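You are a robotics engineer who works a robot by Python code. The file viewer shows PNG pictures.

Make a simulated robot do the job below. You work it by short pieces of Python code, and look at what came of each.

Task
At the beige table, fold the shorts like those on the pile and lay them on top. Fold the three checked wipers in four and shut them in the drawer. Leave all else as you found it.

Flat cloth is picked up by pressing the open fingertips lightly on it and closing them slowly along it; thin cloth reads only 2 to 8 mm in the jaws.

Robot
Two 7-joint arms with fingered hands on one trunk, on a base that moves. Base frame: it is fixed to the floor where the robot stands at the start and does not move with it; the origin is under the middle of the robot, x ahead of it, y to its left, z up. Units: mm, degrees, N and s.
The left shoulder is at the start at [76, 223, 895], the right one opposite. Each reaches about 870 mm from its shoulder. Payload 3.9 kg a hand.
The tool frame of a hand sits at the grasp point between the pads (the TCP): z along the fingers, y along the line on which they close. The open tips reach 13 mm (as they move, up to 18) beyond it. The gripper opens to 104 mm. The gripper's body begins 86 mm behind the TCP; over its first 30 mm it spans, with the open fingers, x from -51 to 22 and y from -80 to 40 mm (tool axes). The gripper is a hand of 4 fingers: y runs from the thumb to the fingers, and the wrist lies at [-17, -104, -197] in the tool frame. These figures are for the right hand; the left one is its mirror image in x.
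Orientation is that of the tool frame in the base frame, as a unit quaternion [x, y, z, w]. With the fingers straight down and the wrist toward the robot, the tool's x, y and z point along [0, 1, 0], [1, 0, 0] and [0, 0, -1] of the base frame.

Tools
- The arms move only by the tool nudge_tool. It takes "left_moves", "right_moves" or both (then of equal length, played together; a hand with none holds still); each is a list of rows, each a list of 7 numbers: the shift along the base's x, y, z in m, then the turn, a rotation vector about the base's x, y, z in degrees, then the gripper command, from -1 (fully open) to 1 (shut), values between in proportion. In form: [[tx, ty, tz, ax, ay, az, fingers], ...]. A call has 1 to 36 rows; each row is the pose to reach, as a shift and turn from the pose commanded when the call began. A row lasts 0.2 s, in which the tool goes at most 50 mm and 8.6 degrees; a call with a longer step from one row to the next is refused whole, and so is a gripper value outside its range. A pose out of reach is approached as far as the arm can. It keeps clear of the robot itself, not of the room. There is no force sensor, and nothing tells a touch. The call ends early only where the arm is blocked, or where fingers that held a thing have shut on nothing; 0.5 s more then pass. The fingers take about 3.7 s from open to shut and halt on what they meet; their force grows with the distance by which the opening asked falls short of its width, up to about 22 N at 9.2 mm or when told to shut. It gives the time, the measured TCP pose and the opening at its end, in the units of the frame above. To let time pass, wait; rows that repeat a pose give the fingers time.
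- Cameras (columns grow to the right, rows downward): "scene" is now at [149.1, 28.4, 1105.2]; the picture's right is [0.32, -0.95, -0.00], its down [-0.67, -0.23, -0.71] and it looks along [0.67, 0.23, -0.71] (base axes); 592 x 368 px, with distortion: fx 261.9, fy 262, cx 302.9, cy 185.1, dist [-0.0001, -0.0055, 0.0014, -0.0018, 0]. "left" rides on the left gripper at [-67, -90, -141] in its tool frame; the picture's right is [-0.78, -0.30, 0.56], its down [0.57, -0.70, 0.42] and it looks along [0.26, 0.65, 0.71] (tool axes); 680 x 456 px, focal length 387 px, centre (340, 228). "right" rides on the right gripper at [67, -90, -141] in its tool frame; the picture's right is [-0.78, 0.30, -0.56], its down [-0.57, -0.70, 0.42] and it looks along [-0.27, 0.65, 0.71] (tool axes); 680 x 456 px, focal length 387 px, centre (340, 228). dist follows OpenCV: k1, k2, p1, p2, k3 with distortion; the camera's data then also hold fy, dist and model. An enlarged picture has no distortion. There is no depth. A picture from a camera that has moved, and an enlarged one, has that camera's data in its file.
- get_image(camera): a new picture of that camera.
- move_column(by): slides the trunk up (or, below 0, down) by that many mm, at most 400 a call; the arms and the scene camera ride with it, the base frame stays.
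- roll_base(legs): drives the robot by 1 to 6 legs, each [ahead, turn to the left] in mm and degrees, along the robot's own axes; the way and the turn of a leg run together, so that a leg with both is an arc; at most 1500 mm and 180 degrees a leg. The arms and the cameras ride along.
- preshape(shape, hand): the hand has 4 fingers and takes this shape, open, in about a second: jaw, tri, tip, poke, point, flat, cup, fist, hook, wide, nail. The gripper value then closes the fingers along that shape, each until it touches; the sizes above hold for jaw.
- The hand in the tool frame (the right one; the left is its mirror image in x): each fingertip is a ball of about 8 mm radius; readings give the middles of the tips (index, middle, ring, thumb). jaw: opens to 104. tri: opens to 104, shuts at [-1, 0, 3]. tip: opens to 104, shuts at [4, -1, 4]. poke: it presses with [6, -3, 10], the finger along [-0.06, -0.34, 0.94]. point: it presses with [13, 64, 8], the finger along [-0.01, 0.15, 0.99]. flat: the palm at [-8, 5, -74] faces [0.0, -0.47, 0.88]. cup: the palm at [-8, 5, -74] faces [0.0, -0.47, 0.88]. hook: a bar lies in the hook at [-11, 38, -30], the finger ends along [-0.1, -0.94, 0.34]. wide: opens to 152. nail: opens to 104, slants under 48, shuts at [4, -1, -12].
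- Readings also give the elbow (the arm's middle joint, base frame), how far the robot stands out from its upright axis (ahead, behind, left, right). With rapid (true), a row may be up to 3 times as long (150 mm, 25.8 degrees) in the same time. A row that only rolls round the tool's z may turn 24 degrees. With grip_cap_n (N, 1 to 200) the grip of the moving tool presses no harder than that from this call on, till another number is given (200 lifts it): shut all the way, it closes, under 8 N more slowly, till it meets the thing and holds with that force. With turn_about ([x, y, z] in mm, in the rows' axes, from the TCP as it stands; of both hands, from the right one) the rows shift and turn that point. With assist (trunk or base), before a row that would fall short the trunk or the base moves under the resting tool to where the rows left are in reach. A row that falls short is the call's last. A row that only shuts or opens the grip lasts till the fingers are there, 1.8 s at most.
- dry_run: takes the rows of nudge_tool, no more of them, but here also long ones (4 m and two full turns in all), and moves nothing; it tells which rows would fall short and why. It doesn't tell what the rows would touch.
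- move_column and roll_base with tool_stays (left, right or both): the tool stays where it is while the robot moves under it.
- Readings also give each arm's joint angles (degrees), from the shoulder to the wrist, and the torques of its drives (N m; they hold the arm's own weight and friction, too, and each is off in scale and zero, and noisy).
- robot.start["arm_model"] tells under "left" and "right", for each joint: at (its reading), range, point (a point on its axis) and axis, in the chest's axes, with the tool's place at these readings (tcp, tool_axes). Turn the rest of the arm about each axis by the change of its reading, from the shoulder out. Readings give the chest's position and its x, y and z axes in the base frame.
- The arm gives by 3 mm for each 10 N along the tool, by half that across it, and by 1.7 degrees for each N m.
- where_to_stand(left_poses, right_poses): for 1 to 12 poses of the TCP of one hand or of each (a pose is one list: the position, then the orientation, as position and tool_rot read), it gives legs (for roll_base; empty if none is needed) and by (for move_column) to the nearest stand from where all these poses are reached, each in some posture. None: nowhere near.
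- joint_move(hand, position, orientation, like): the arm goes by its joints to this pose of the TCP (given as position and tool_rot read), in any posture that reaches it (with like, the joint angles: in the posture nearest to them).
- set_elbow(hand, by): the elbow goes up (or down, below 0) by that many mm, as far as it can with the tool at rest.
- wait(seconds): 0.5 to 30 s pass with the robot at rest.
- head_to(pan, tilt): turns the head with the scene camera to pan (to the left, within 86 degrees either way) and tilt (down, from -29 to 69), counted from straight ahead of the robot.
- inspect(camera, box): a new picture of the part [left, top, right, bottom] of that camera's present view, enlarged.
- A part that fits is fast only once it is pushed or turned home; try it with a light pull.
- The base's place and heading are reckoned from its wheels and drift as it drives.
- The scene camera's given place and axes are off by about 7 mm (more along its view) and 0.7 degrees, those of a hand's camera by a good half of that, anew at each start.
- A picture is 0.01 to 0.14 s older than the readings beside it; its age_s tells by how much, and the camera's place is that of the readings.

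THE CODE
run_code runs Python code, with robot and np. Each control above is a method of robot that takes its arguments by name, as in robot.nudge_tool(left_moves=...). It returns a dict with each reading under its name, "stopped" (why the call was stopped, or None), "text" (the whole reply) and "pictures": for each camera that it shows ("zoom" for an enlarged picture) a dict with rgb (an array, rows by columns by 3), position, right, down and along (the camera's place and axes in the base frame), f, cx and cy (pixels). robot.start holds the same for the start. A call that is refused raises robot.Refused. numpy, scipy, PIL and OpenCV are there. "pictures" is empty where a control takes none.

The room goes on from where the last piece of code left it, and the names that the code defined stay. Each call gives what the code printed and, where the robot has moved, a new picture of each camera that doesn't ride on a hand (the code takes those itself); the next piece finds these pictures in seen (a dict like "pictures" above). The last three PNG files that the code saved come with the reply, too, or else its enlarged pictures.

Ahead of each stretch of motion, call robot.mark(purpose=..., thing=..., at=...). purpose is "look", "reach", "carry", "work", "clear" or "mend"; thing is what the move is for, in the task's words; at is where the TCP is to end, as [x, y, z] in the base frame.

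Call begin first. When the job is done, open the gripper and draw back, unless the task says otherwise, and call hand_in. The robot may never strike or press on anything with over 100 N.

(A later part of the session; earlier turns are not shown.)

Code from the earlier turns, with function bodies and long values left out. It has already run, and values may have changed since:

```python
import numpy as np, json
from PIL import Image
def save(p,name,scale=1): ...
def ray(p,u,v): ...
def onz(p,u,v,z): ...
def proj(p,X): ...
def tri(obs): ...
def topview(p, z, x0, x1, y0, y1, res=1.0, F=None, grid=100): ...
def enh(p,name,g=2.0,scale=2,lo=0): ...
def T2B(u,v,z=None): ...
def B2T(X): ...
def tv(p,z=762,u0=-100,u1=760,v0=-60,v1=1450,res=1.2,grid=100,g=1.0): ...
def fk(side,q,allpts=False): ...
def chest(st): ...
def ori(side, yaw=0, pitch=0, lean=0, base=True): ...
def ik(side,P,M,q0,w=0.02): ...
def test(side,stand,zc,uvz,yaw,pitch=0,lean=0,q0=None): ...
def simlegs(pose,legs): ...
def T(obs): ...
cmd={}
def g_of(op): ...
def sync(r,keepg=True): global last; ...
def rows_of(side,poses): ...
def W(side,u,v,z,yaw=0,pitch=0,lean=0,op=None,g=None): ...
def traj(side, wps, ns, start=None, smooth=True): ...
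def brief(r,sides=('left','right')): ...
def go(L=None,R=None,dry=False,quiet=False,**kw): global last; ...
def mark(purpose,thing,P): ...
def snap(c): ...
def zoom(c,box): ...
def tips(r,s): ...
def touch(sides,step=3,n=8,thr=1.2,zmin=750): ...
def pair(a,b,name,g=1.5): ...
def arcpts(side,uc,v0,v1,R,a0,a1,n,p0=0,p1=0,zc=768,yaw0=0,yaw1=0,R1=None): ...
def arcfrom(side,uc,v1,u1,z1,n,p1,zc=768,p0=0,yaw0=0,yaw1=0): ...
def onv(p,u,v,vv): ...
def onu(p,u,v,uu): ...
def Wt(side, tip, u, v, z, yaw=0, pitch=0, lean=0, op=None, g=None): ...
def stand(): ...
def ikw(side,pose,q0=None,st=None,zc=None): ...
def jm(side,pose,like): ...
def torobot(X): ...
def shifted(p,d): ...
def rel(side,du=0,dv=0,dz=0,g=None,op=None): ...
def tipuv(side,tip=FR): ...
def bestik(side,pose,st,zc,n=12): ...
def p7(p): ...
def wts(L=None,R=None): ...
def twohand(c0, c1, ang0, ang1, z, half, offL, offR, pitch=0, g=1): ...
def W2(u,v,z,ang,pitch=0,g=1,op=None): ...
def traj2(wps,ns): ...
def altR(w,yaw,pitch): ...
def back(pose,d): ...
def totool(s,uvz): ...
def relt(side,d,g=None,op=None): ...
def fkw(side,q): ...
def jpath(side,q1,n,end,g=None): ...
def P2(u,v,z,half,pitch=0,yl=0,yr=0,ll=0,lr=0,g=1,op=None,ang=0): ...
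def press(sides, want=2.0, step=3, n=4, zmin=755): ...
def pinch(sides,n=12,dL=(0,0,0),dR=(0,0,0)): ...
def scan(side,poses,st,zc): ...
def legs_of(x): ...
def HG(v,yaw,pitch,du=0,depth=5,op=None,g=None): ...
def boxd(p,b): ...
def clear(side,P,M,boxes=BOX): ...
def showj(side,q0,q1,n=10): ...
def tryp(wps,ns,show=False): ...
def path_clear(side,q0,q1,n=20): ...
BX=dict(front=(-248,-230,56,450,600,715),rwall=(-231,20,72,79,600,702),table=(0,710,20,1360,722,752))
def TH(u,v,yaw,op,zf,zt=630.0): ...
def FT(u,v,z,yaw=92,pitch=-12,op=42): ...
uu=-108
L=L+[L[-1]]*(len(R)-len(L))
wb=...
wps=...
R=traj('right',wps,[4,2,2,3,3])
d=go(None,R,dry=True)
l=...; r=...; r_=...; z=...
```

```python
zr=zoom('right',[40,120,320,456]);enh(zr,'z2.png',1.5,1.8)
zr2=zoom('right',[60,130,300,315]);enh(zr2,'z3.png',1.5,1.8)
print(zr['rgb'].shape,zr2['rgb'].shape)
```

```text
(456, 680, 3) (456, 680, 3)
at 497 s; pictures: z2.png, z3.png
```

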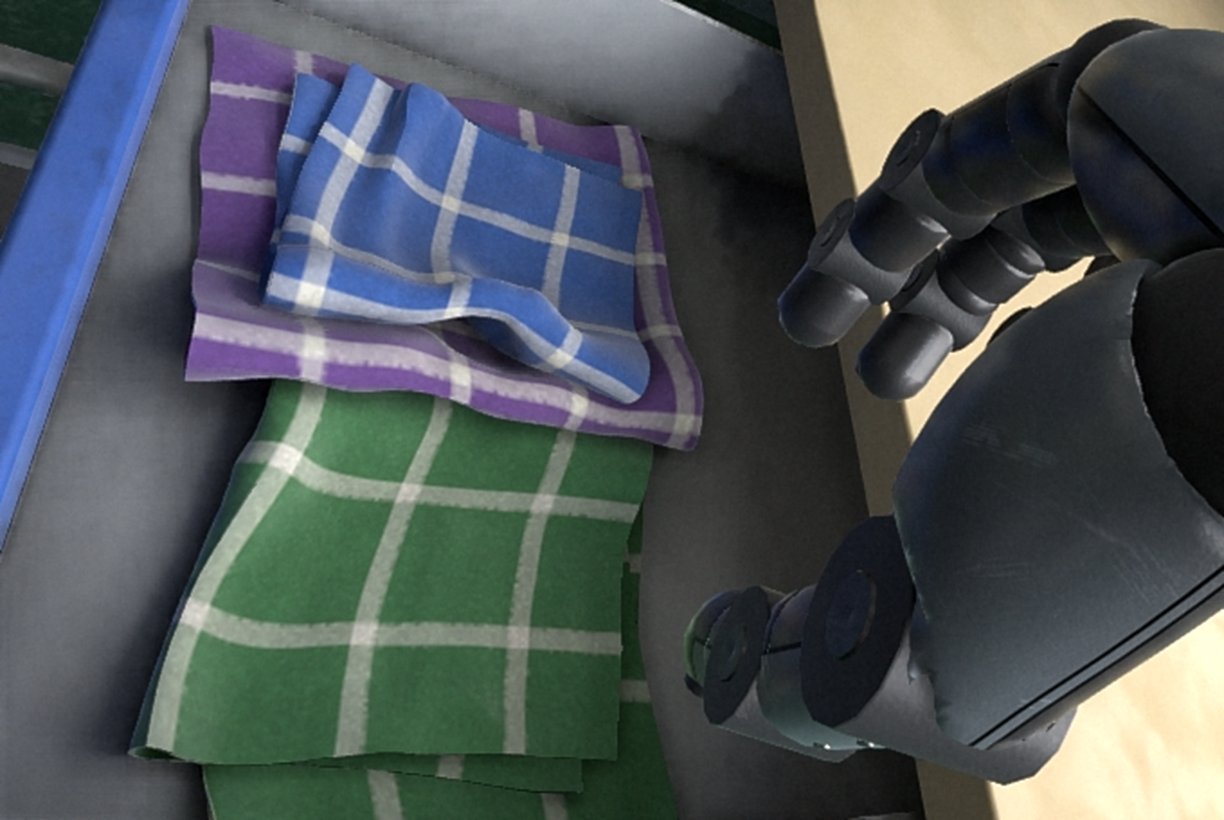

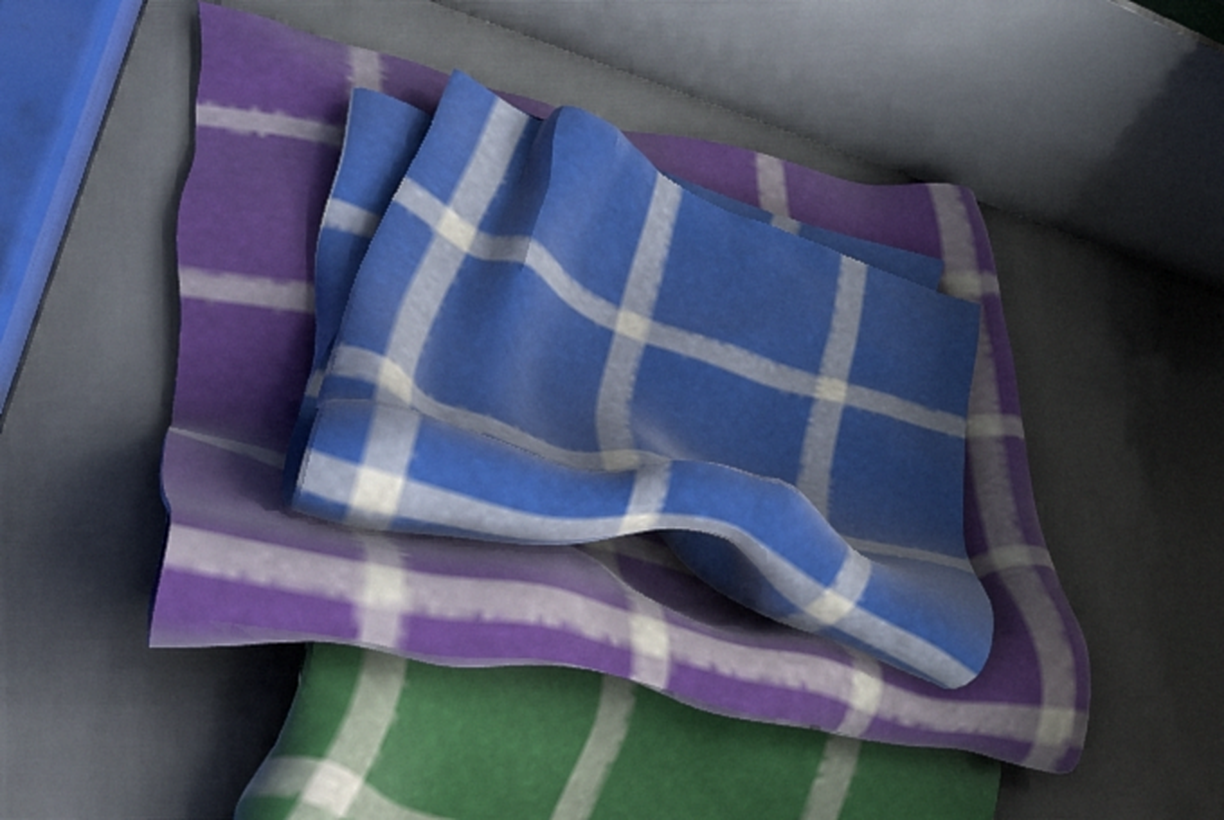

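```python
for nm,a,b in [('blue ridge',(642,521),(543,357)),('blue X near fold',(380,492),(570,462)),('blue X far fold',(830,608),(531,268)),('blue X mid',(630,327),(392,401)),('blue X far',(830,390),(381,300)),('purple corner near-left',(201,3),(322,660)),('purple fold X near',(380,590),(612,438)),('purple fold X mid',(650,635),(580,341)),('purple fold X far',(1057,722),(520,162)),('green X',(330,786),(662,432))]:
    print(nm,T([(zr2,*a,1.8),(z,*b,1.8)]))
print('green top X',T([(zr,362,634,1.8),(z,724,341,1.8)]),'under corner',T([(zr,205,770,1.8),(z,823,392,1.8)]))
```

```text
blue ridge (array([-119.8 ,  265.37,  651.44]), array([4.1, 4.1]))
blue X near fold (array([-167.15,  264.59,  642.59]), array([3.7, 3.7]))
blue X far fold (array([-75.36, 258.46, 644.69]), array([4.3, 4.3]))
blue X mid (array([-115.84,  343.84,  617.16]), array([4.6, 4.6]))
blue X far (array([-66.41, 338.6 , 621.43]), array([4., 4.]))
purple corner near-left (array([-217.79,  401.63,  617.18]), array([5.2, 5.2]))
purple fold X near (array([-163.37,  241.47,  645.79]), array([4.7, 4.7]))
purple fold X mid (array([-114.85,  243.44,  644.53]), array([3.2, 3.2]))
purple fold X far (array([-15.22, 246.57, 635.3 ]), array([2.1, 2.1]))
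green X (array([-162.9 ,  212.01,  624.08]), array([3.5, 3.5]))
green top X (array([-126.69,  161.24,  605.66]), array([3.4, 3.4])) under corner (array([-164.52,  120.65,  612.59]), array([4.2, 4.2]))
at 497 s; pictures: none, as the robot has not moved
```

```python
tip=[0,28,4]
wps=[W('right',-112,225,770,85,-3,0,op=44),FT(-114,285,690,92,-12),FT(-114,282,652,92,-12),FT(-114,262,646,92,-12),FT(-114,260,636,92,-12),FT(-113,278,636,89,-12),FT(-113,278,668,89,-10),W('right',-112,215,780,80,0,0,op=44),W('right',-130,110,815,55,12,0,op=40)]
R=traj('right',wps,[4,3,2,2,2,3,2,3,4],smooth=False)
d=go(None,R,dry=True)
BX['lwall']=(-231,20,421,428,600,704)
print([min(clear('right',p[0],p[1],BX).values()) for p in R])
if d['text'].startswith('every'):
    mark('work','blue and purple wipers',R[15][0]);r=go(None,R[:16]);print(np.round([B2T(x) for x in tips(last,'right')]))
    mark('clear','blue and purple wipers',R[-1][0]);r=go(None,R[16:],quiet=True)
    r_=snap('right');enh(r_,'h.png',1.6,1.5)
    z=zoom('scene',[250,250,400,366]);enh(z,'z.png',1.8,1.8)
    Image.fromarray(tv(z,636,-235,25,70,450,0.35,25,1.8)).save('tv.png')
```

```text
every row is in reach
right fingertips at the last pose, as now bent (base frame): [[481.0, 98.0, 820.0], [495.0, 82.0, 820.0], [508.0, 66.0, 824.0], [438.0, 47.0, 807.0]]
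[73, 63, 57, 57, 59, 61, 60, 60, 60, 60, 61, 61, 60, 61, 62, 61, 61, 62, 57, 56, 56, 61, 68, 76, 86]
t 501.5 stopped None
right uvz [-114.38  251.77  647.2 ] err [-0.82  0.53  1.47] aerr [ 0.15 -0.38  0.3 ] op 42.4
   tips [[8.6, 28.7, 4.3], [-10.4, 29.5, 4.1], [-31.9, 28.9, -0.4], [0.1, -29.8, 2.8]] 
   q [-0.6, 39.7, -46.3, 80.4, -116.9, 42.2, 103.1] tq [6.56, 5.31, 4.02, 5.18, 0.93, -0.09, -0.26] elb [-324.61    5.37 1059.9 ]
base [-411.77  395.02] 0.5000000000000018 chest z 1298.1
[[-123.  279.  637.]
 [-104.  280.  637.]
 [ -82.  280.  642.]
 [-115.  222.  651.]]
at 504 s; pictures: scene, h.png, z.png, tv.png
```

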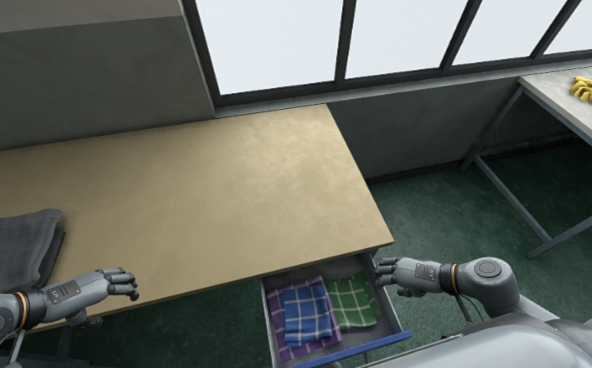

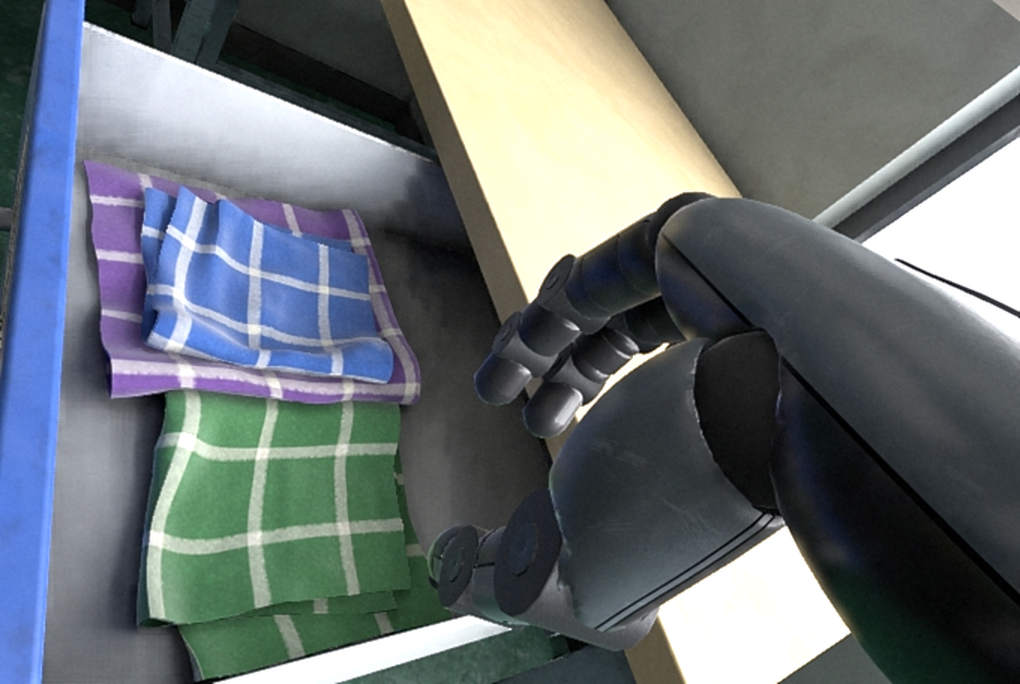

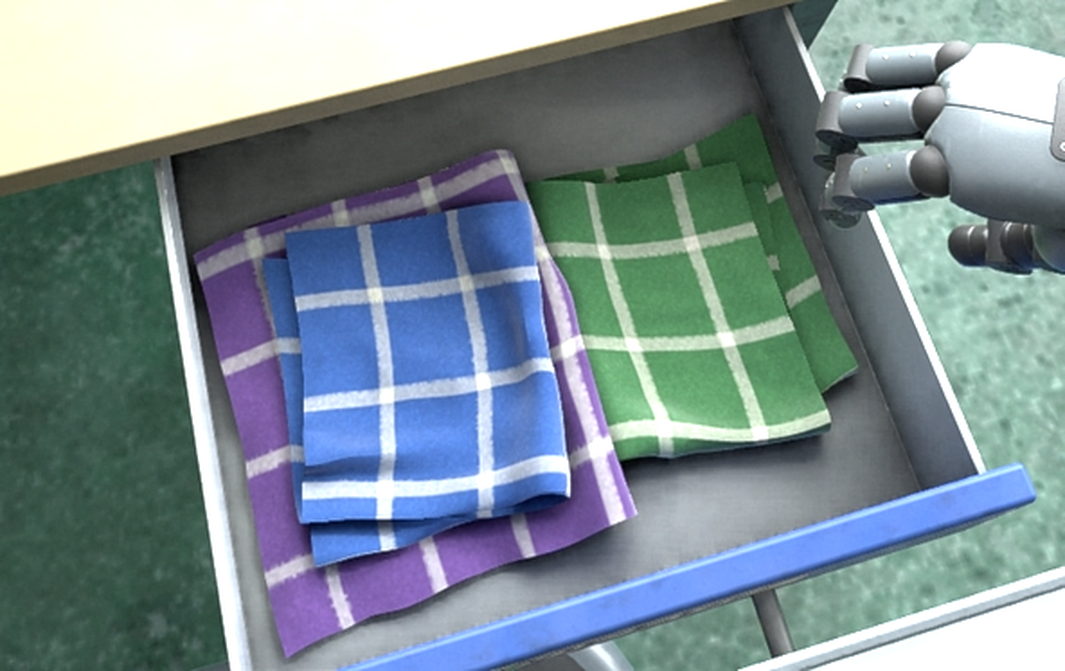

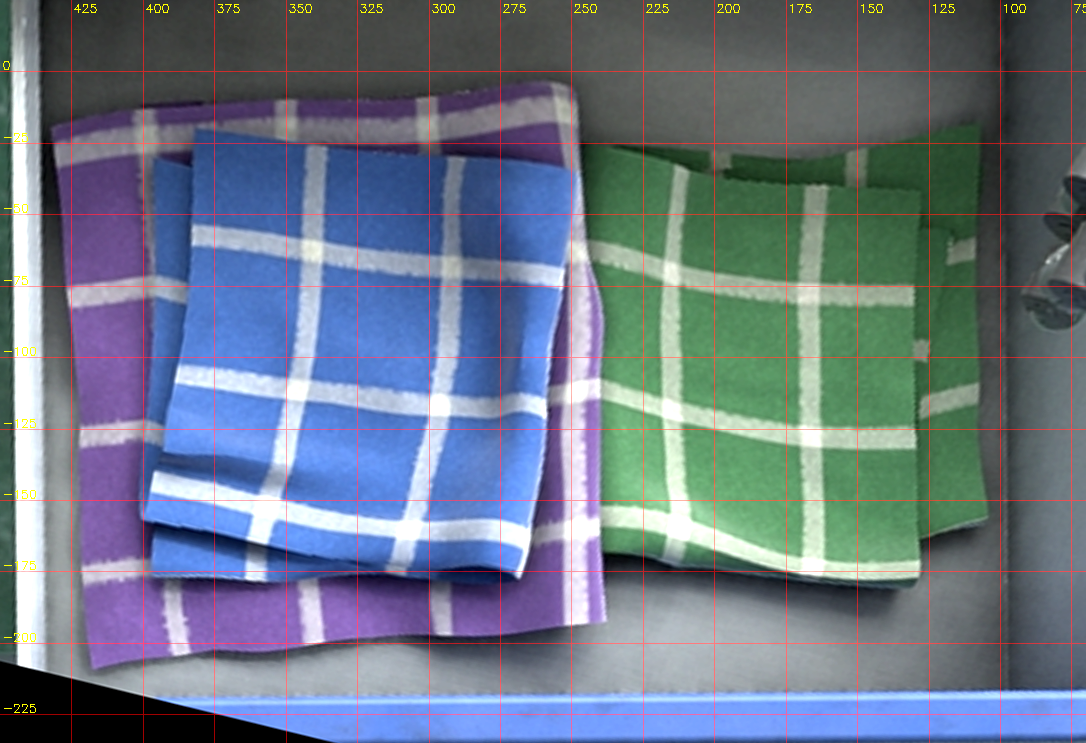

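```python
def PP(u,v=150,z=655,yaw=3,pitch=62): return W('right',u,v,z,yaw,pitch,0,g=1)
BOX2=dict(drawer=(-245,20,62,460,600,715),handle=(-285,-240,188,338,634,649),table=(0,710,20,1360,722,755))
for wa,ns in [([W('right',-215,70,790,30,25,0,op=28),W('right',-295,95,735,10,45,0,op=14),PP(-292,140,672,4,58),PP(-272)],[4,4,3,2]),
              ([W('right',-220,110,790,30,25,0,op=28),W('right',-295,130,740,10,45,0,op=14),PP(-292,148,675,4,58),PP(-272)],[4,4,3,2])]:
    R=traj('right',wa,ns)
    d=go(None,R+[PP(-200),PP(-100),PP(12,pitch=65),PP(-60,pitch=60),W('right',-130,120,720,0,40)],dry=True)
    print([min(clear('right',p[0],p[1],BOX2).values()) for p in R])
    q=last['right_joint angles']
    for w in R[::2]+[PP(-200),PP(-100),PP(12,pitch=65)]:
        o=ikw('right',w,q);q=o[0];print(np.round(B2T(w[0])),o)
```

```text
right hand would fall short: row 12, 13, 14, 16, 17 (row 12: the arm is stretched; short by 12.0 mm and 2.0 degrees; another posture of the arm reaches the last pose; with assist the robot looks for a place from which the rows are in reach)
right fingertips at the last pose, as now bent (base frame): [[490.0, 82.0, 736.0], [486.0, 62.0, 737.0], [478.0, 42.0, 740.0], [446.0, 83.0, 701.0]]
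[72, 64, 55, 47, 45, 57, 56, 44, 26, 10, 9, 2, 0]
[-152.   94.  811.] (array([-50.,  46.,  -3., 104., -60.,  38.,  68.]), 0.0, 0.0, array([-520.,  -14., 1165.]))
[-195.   76.  798.] (array([-58.,  30.,   2., 100., -52.,  43.,  54.]), 0.0, 0.0, array([-568.,   58., 1155.]))
[-238.   69.  780.] (array([-60.,  16.,   5.,  92., -43.,  52.,  40.]), 0.0, 0.0, array([-583.,  127., 1141.]))
[-285.   83.  751.] (array([-58.,   5.,   7.,  77., -34.,  66.,  25.]), 0.0, 0.0, array([-571.,  178., 1119.]))
[-297.  111.  714.] (array([-48.,  -0.,   7.,  57., -26.,  81.,  14.]), 0.0, 0.0, array([-530.,  193., 1079.]))
[-292.  140.  672.] (array([-24.,   3., -17.,  14.,   7., 105.,  -2.]), 0.2, 0.1, array([-422.,  170., 1020.]))
[-272.  150.  655.] (array([-13.,  11., -97.,  21.,  87., 110., -12.]), 7.0, 3.0, array([-401.,  150., 1015.]))
[-200.  150.  655.] (array([ -7.,  10., -97.,  21.,  89., 107., -11.]), 1.8, 0.8, array([-366.,  150., 1009.]))
[-100.  150.  655.] (array([  2.,   7., -94.,  14.,  91.,  99.,  -7.]), 0.0, 0.0, array([-321.,  169., 1006.]))
[ 12. 150. 655.] (array([ 11.,  11., -89.,  21.,  90.,  88., -10.]), 8.0, 3.4, array([-268.,  151., 1013.]))
right hand would fall short: row 12, 13, 14, 16, 17 (row 12: the arm is stretched; short by 6.0 mm and 1.0 degrees; another posture of the arm reaches the last pose; with assist the robot looks for a place from which the rows are in reach)
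right fingertips at the last pose, as now bent (base frame): [[490.0, 82.0, 736.0], [486.0, 62.0, 737.0], [478.0, 42.0, 740.0], [446.0, 83.0, 701.0]]
[72, 64, 54, 47, 35, 37, 53, 48, 30, 11, 9, 3, 0]
[-154.  108.  811.] (array([-51.,  46.,  -4., 105., -61.,  37.,  69.]), 0.0, 0.0, array([-522.,  -12., 1165.]))
[-199.  108.  798.] (array([-60.,  28.,  -1., 103., -54.,  40.,  54.]), 0.0, 0.0, array([-576.,   72., 1157.]))
[-243.  113.  781.] (array([-63.,   8.,   5.,  95., -51.,  53.,  41.]), 0.0, 0.0, array([-588.,  170., 1141.]))
[-286.  123.  755.] (array([-61.,  -2.,   7.,  80., -41.,  67.,  25.]), 0.0, 0.0, array([-572.,  216., 1124.]))
[-296.  137.  719.] (array([-50.,  -5.,   9.,  60., -32.,  80.,  14.]), 0.0, 0.0, array([-532.,  217., 1084.]))
[-292.  148.  675.] (array([-25.,  -1.,   4.,  16., -15., 104.,   0.]), 0.1, 0.0, array([-427.,  178., 1021.]))
[-272.  150.  655.] (array([-14.,  11., -97.,  21.,  86., 110., -12.]), 7.0, 3.0, array([-401.,  150., 1015.]))
[-200.  150.  655.] (array([ -7.,  10., -97.,  21.,  89., 107., -11.]), 1.8, 0.8, array([-366.,  150., 1009.]))
[-100.  150.  655.] (array([  2.,   7., -94.,  14.,  91.,  99.,  -7.]), 0.0, 0.0, array([-321.,  169., 1006.]))
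[ 12. 150. 655.] (array([ 11.,  11., -89.,  21.,  90.,  88., -10.]), 8.0, 3.4, array([-268.,  151., 1013.]))
at 504 s; pictures: scene
```

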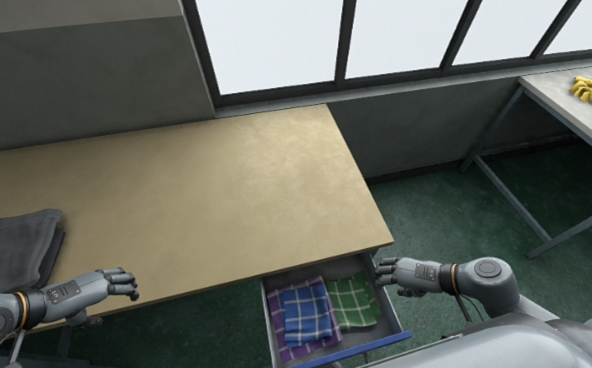

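```python
dz=70
wa=[W('right',-220,105,800,30,25,0,op=28),W('right',-285,130,770,10,42,0,op=14),PP(-292,148,660+dz,3,54)]
R=traj('right',wa,[4,3,3])
L=traj('left',[W('left',-90,730,930,-35,5,0,op=58)],[len(R)])
d=go(L,R,dry=True)
print([min(clear('right',p[0],p[1],BOX2).values()) for p in R])
q=last['right_joint angles']
for w in R[1::2]:
    o=ikw('right',w,q);q=o[0];print(np.round(B2T(w[0])),o)
for w in [PP(-292,148,660,3,54),PP(-250,150,658,3,55),PP(-150,150,656,3,58),PP(12,150,652,3,64),PP(-60,150,660,3,60)]:
    o=ikw('right',w,q,None,1298-dz);q=o[0];print(np.round(B2T(w[0])),o)
```

```text
every row is in reach
left fingertips at the last pose, as now bent (base frame): [[665.0, 628.0, 930.0], [680.0, 642.0, 931.0], [697.0, 657.0, 934.0], [624.0, 689.0, 925.0]]
right fingertips at the last pose, as now bent (base frame): [[335.0, 149.0, 751.0], [332.0, 130.0, 752.0], [325.0, 110.0, 755.0], [300.0, 147.0, 707.0]]
[74, 69, 62, 58, 47, 50, 58, 58, 56, 45]
[-176.  104.  810.] (array([-56.,  37.,  -2., 106., -57.,  38.,  62.]), 0.0, 0.0, array([-554.,   27., 1164.]))
[-220.  105.  800.] (array([-63.,  17.,   3., 102., -55.,  46.,  51.]), 0.0, 0.0, array([-591.,  125., 1153.]))
[-271.  120.  782.] (array([-63.,  -9.,  15.,  90., -56.,  66.,  37.]), 0.0, 0.0, array([-568.,  247., 1130.]))
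[-288.  138.  758.] (array([-57., -15.,  17.,  75., -46.,  76.,  25.]), 0.0, 0.0, array([-541.,  267., 1108.]))
[-292.  148.  730.] (array([-48., -14.,  20.,  57., -38.,  87.,  15.]), 0.0, 0.0, array([-511.,  251., 1076.]))
[-292.  148.  660.] (array([-48., -14.,  20.,  57., -38.,  87.,  15.]), 0.0, 0.0, array([-511.,  251., 1006.]))
[-250.  150.  658.] (array([-45., -15.,  19.,  60., -39.,  83.,  16.]), 0.0, 0.0, array([-499.,  254.,  998.]))
[-150.  150.  656.] (array([-35., -16.,  19.,  61., -38.,  76.,  16.]), 0.0, 0.0, array([-459.,  250.,  975.]))
[ 12. 150. 652.] (array([-11., -11.,  21.,  45., -31.,  71.,  10.]), 0.0, 0.0, array([-352.,  218.,  940.]))
[-60. 150. 660.] (array([-25., -15.,  19.,  59., -36.,  69.,  15.]), 0.0, 0.0, array([-418.,  242.,  957.]))
at 504 s; pictures: scene
```

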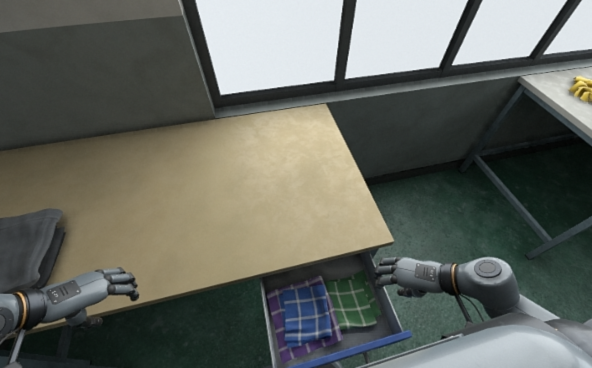

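```python
vv=132
wa=[W('right',-220,100,800,30,25,0,op=28),W('right',-282,118,770,10,42,0,op=14),PP(-288,vv,660+dz,3,54)]
R=traj('right',wa,[4,3,3])
d=go(L,R,dry=True)
if d['text'].startswith('every'):
    mark('reach','drawer',T2B(-255,vv,658));r=go(L,R,quiet=True)
    r=robot.move_column(by=-dz);sync(r);print(r['text'].split('clock:')[0]);brief(r)
    r_=snap('right');enh(r_,'h.png',1.8,1.4)
    d=go(None,[PP(-250,vv,658,3,55),PP(-150,vv,656,3,58),PP(12,vv,652,3,64),PP(-60,vv,660,3,60)],dry=True)
```

```text
every row is in reach
left fingertips at the last pose, as now bent (base frame): [[665.0, 628.0, 930.0], [680.0, 642.0, 931.0], [697.0, 657.0, 934.0], [624.0, 689.0, 925.0]]
right fingertips at the last pose, as now bent (base frame): [[335.0, 133.0, 751.0], [332.0, 113.0, 752.0], [325.0, 93.0, 755.0], [300.0, 130.0, 707.0]]
Traceback (most recent call last):
  File "code202", line 6, in <module>
    mark('reach','drawer',T2B(-255,vv,658));r=go(L,R,quiet=True)
                                              ~~^^^^^^^^^^^^^^^^
  File "code18", line 41, in go
    r=robot.nudge_tool(**a,**kw);last=r
Refused: row 5 steps farther than a row can; nothing moved
at 504 s; pictures: scene
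```

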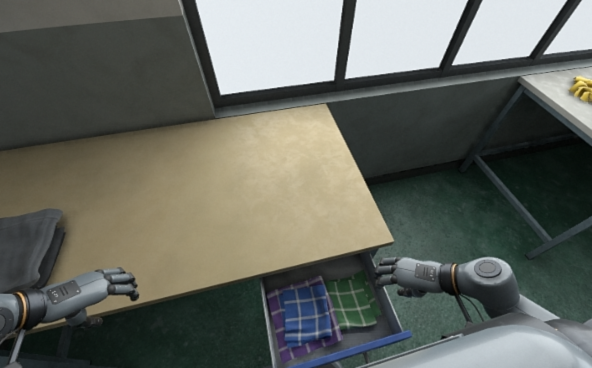

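```python
R=traj('right',wa,[4,4,3]);L=traj('left',[W('left',-90,730,930,-35,5,0,op=58)],[len(R)])
d=go(L,R,dry=True)
if d['text'].startswith('every'):
    mark('reach','drawer',T2B(-255,vv,658));r=go(L,R,quiet=True)
    r=robot.move_column(by=-dz);sync(r);print(r['text'].split('clock:')[0]);brief(r)
    r_=snap('right');enh(r_,'h.png',1.8,1.4)
    d=go(None,[PP(-250,vv,658,3,55),PP(-150,vv,656,3,58),PP(12,vv,652,3,64),PP(-60,vv,660,3,60)],dry=True)
```

```text
every row is in reach
left fingertips at the last pose, as now bent (base frame): [[665.0, 628.0, 930.0], [680.0, 642.0, 931.0], [697.0, 657.0, 934.0], [624.0, 689.0, 925.0]]
right fingertips at the last pose, as now bent (base frame): [[335.0, 133.0, 751.0], [332.0, 113.0, 752.0], [325.0, 93.0, 755.0], [300.0, 130.0, 707.0]]

t 508.5 stopped None
left uvz [-91.52 730.1  861.8 ] err [0. 0. 0.] aerr [0. 0. 0.] op 56.8
   tips [[-9.8, 36.3, 3.5], [11.3, 35.8, 3.8], [32.6, 35.8, 1.1], [-0.3, -37.4, 3.3]] 
   q [-30.1, 133.8, -28.3, 144.2, 112.9, 27.0, -28.5] tq [3.97, 5.34, 2.62, -0.04, -0.19, 0.42, -0.06] elb [-276.38  846.63 1391.1 ]
right uvz [-289.69  131.94  663.2 ] err [0. 0. 0.] aerr [0. 0. 0.] op 0.0
   tips [[6.6, 6.7, 4.8], [-10.9, 3.7, 4.7], [-29.7, 3.3, -0.7], [0.5, -5.7, 3.2]] 
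   q [-51.6, -0.6, -1.4, 60.8, -15.2, 81.2, 7.5] tq [-7.35, 3.62, 1.67, 1.45, 0.07, 1.19, -0.26] elb [-555.56  202.07 1022.1 ]
base [-411.77  395.02] 0.5000000000000018 chest z 1228.6
every row is in reach
right fingertips at the last pose, as now bent (base frame): [[546.0, 79.0, 663.0], [541.0, 62.0, 660.0], [534.0, 44.0, 662.0], [538.0, 73.0, 654.0]]
at 509 s; pictures: scene, h.png
```

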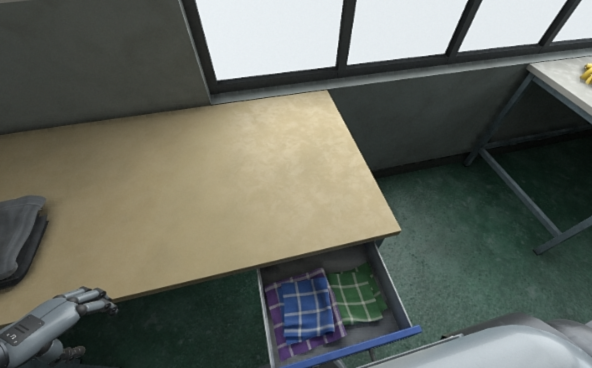

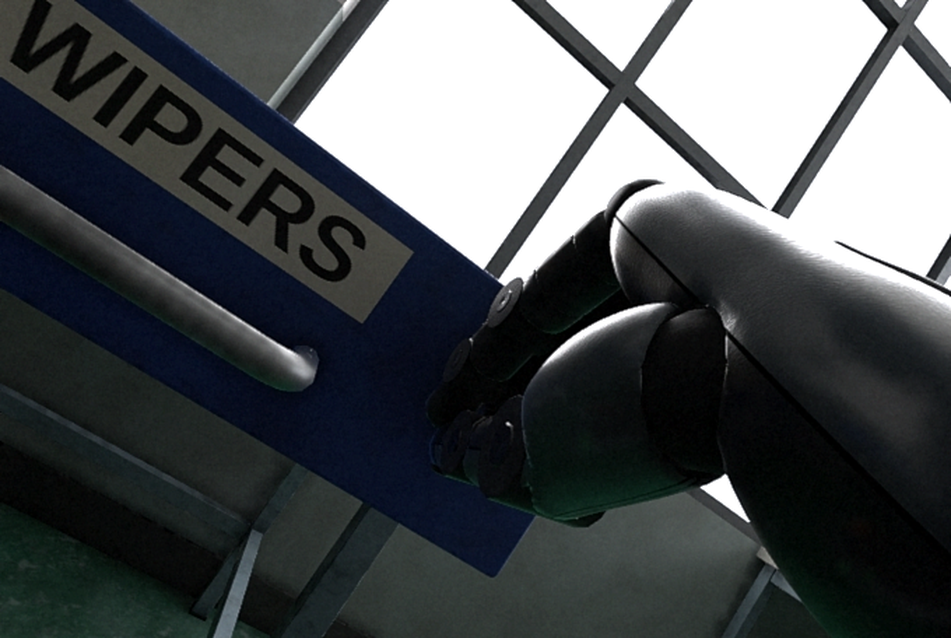

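```python
mark('work','drawer',T2B(8,vv,652))
R=traj('right',[PP(-262,vv,659,3,55),PP(-240,vv,658,3,56),PP(-140,vv,655,3,60),PP(-45,vv,652,3,64),PP(-22,vv,652,3,64)],[2,3,5,5,2])
r=go(None,R)
def eu(): return B2T(last['right_position'])[0]-B2T(cmd['right'][0])[0]
e0=eu();print('e0',e0)
zc=zoom('scene',[240,220,410,326]);enh(zc,'z.png',1.7,1.6)
r_=snap('right');enh(r_,'h.png',1.8,1.4)
```

```text
t 513.0 stopped None
right uvz [-26.97 132.58 651.3 ] err [-4.69  1.75 -0.7 ] aerr [-0.1   0.13  0.01] op 0.0
   tips [[7.7, 4.5, 3.6], [-11.4, 2.3, 3.6], [-29.7, 3.3, -0.7], [-0.7, -7.6, 1.4]] 
   q [-20.2, 12.3, -23.5, 56.7, 19.6, 68.5, -7.3] tq [5.78, 3.05, 2.33, 6.28, -0.58, 0.43, -0.37] elb [-422.76  125.55  950.2 ]
base [-411.87  394.99] 0.5000000000000018 chest z 1228.3
e0 -4.968461924083833
at 513 s; pictures: scene, z.png, h.png
```

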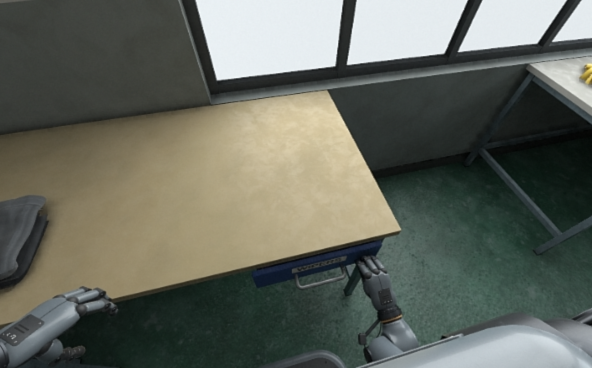

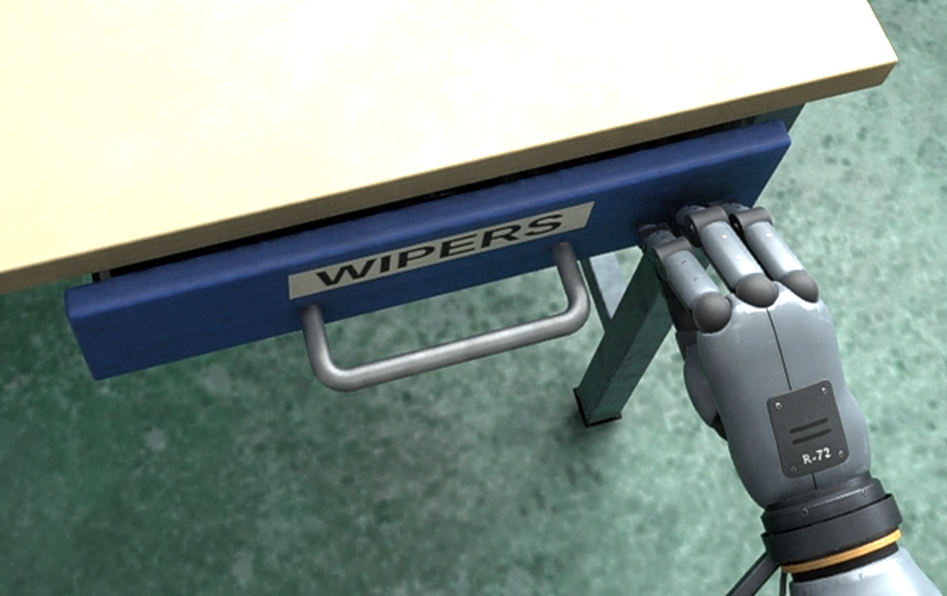

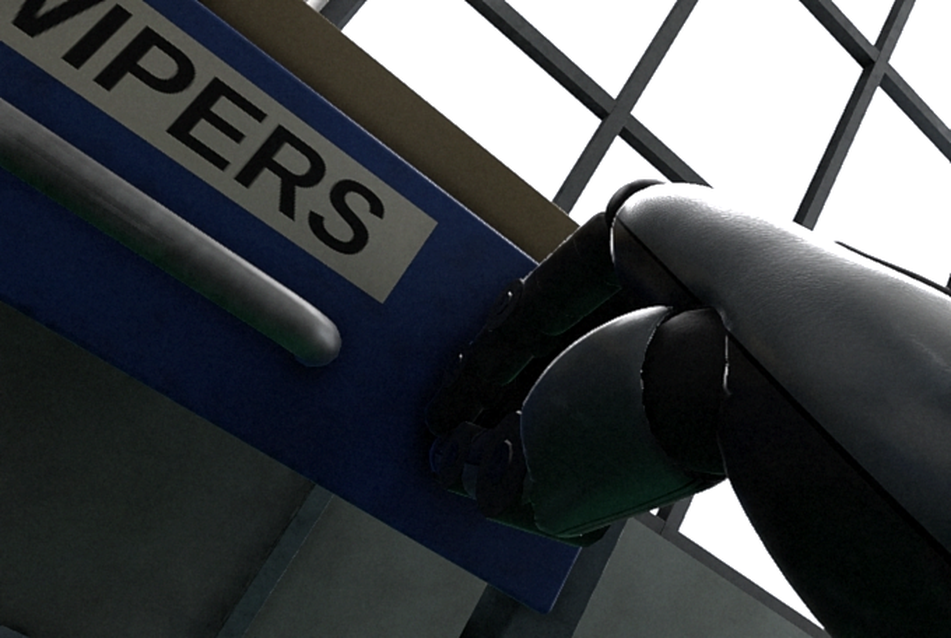

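```python
r=go(None,traj('right',[PP(8,vv,651,3,65)],[4]),quiet=True);print(B2T(r['right_position']),eu())
for i in range(6):
    if eu()<e0-4.0: break
    r=go(None,[rel('right',4,0,0)],quiet=True);print(B2T(r['right_position']),round(eu(),1),r['right_joint torques'][:4])
zc=zoom('scene',[240,220,410,326]);enh(zc,'z.png',1.7,1.6)
print('front bottom',[np.round(onu(zc,p[0]/1.6,p[1]/1.6,22)) for p in [(100,380)]])
```

```text
[  4.15 132.45 649.3 ] -3.851392404662896
[  4.88 132.42 649.8 ] -7.1 [9.25, 4.04, 3.29, 6.86]
[  5.39 132.44 650.6 ] -10.6 [11.9, 3.6, 3.71, 7.75]
front bottom [array([ 22., 460., 508.])]
at 515 s; pictures: scene, z.png
```

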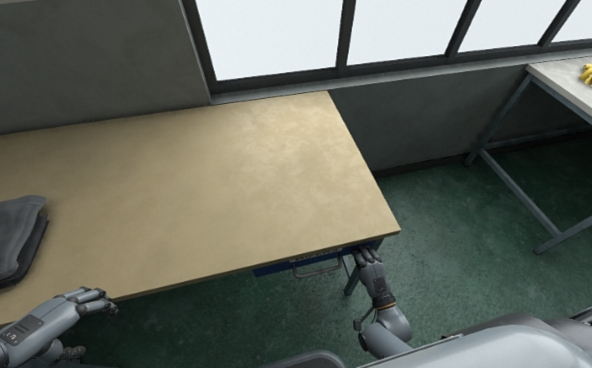

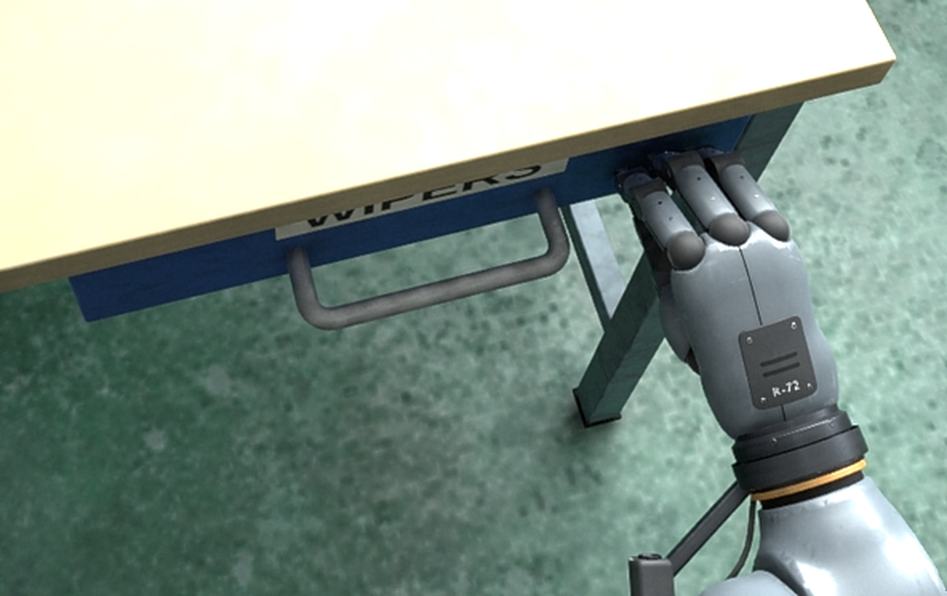

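```python
wps=[PP(-25,vv,652,3,64),W('right',-100,vv,680,2,55,0,op=60),W('right',-150,vv-5,720,0,45,0,op=100)]
R=traj('right',wps,[2,4,4])
d=go(None,R,dry=True)
mark('clear','drawer',wps[-1][0]);r=go(None,R)
zc=zoom('scene',[240,220,410,326]);enh(zc,'z.png',1.7,1.6)
print('front bottom-left',np.round(onu(zc,87/1.6,321/1.6,22),1),'(was 453,612)')
print('label corner',np.round(B2T(onz(zc,277/1.6,240/1.6,666)),1),'(was 22.3,343.4)')
print('bend',np.round(B2T(onz(zc,316/1.6,312/1.6,640)),1),'(was -13.5,330.2)')
r_=snap('right');enh(r_,'h.png',1.8,1.4)
s=snap('scene');enh(s,'s.png',1.3,2)
```

```text
every row is in reach
right fingertips at the last pose, as now bent (base frame): [[454.0, 96.0, 720.0], [449.0, 79.0, 718.0], [445.0, 60.0, 722.0], [445.0, 90.0, 712.0]]
t 518.3 stopped None
right uvz [-149.02  127.43  718.5 ] err [ 1.05  0.19 -1.5 ] aerr [-0.13 -0.22 -0.06] op 95.8
   tips [[12.2, 56.6, 3.2], [-11.1, 58.1, 3.9], [-35.2, 57.0, 1.5], [0.1, -58.3, 1.8]] 
   q [-56.9, 14.9, -18.5, 101.9, 13.2, 39.6, -9.0] tq [-4.88, 3.36, 1.28, 5.39, -0.67, 1.07, -0.24] elb [-586.19  141.08 1056.  ]
base [-411.77  395.02] 0.5000000000000018 chest z 1228.1
front bottom-left [ 22.  453.  616.2] (was 453,612)
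label corner [ 23.1 344.  666. ] (was 22.3,343.4)
bend [-10.7 330.8 640. ] (was -13.5,330.2)
at 518 s; pictures: scene, z.png, h.png, s.png
```

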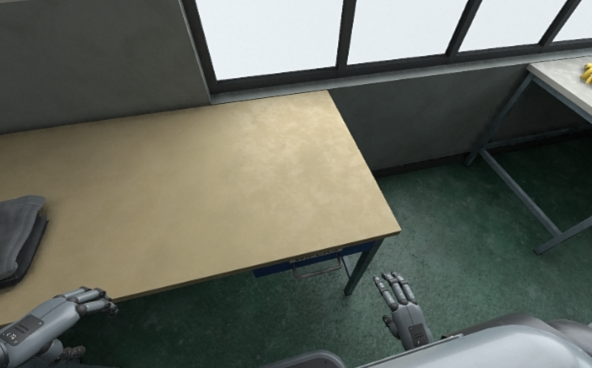

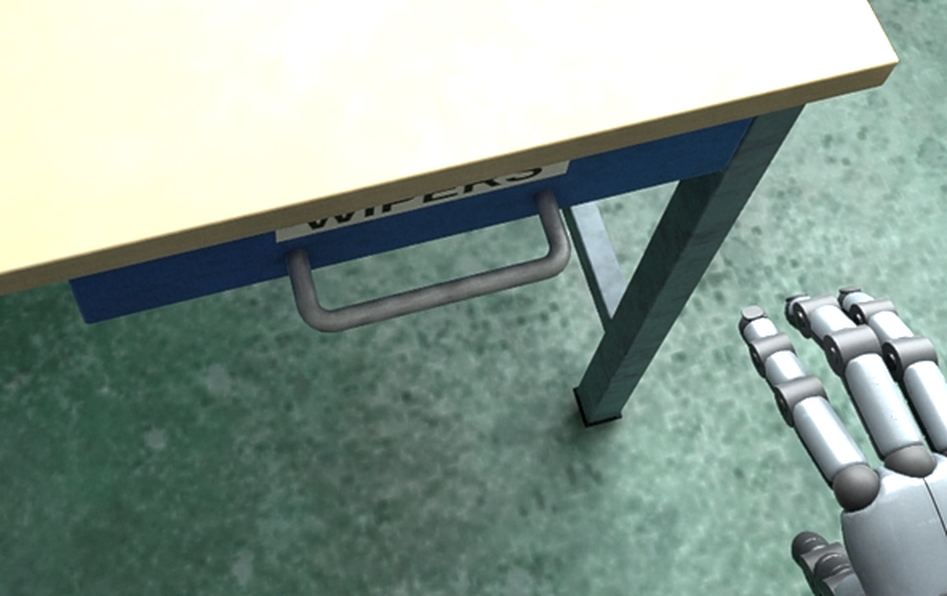

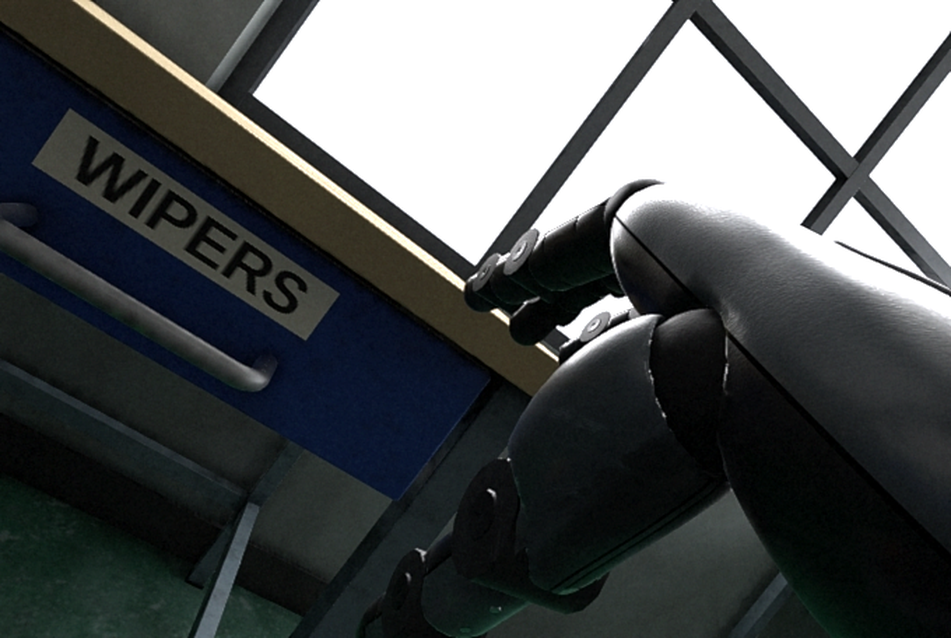

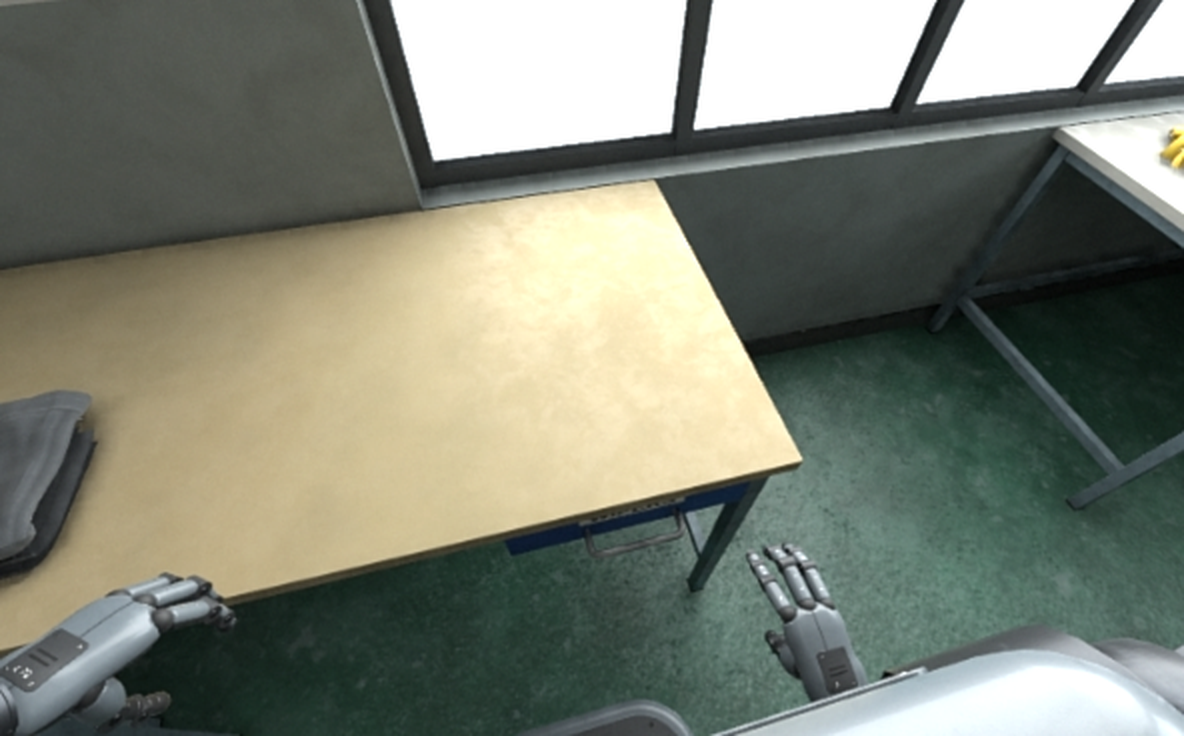

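Request:
hand_in()

```text
Handed in.
```

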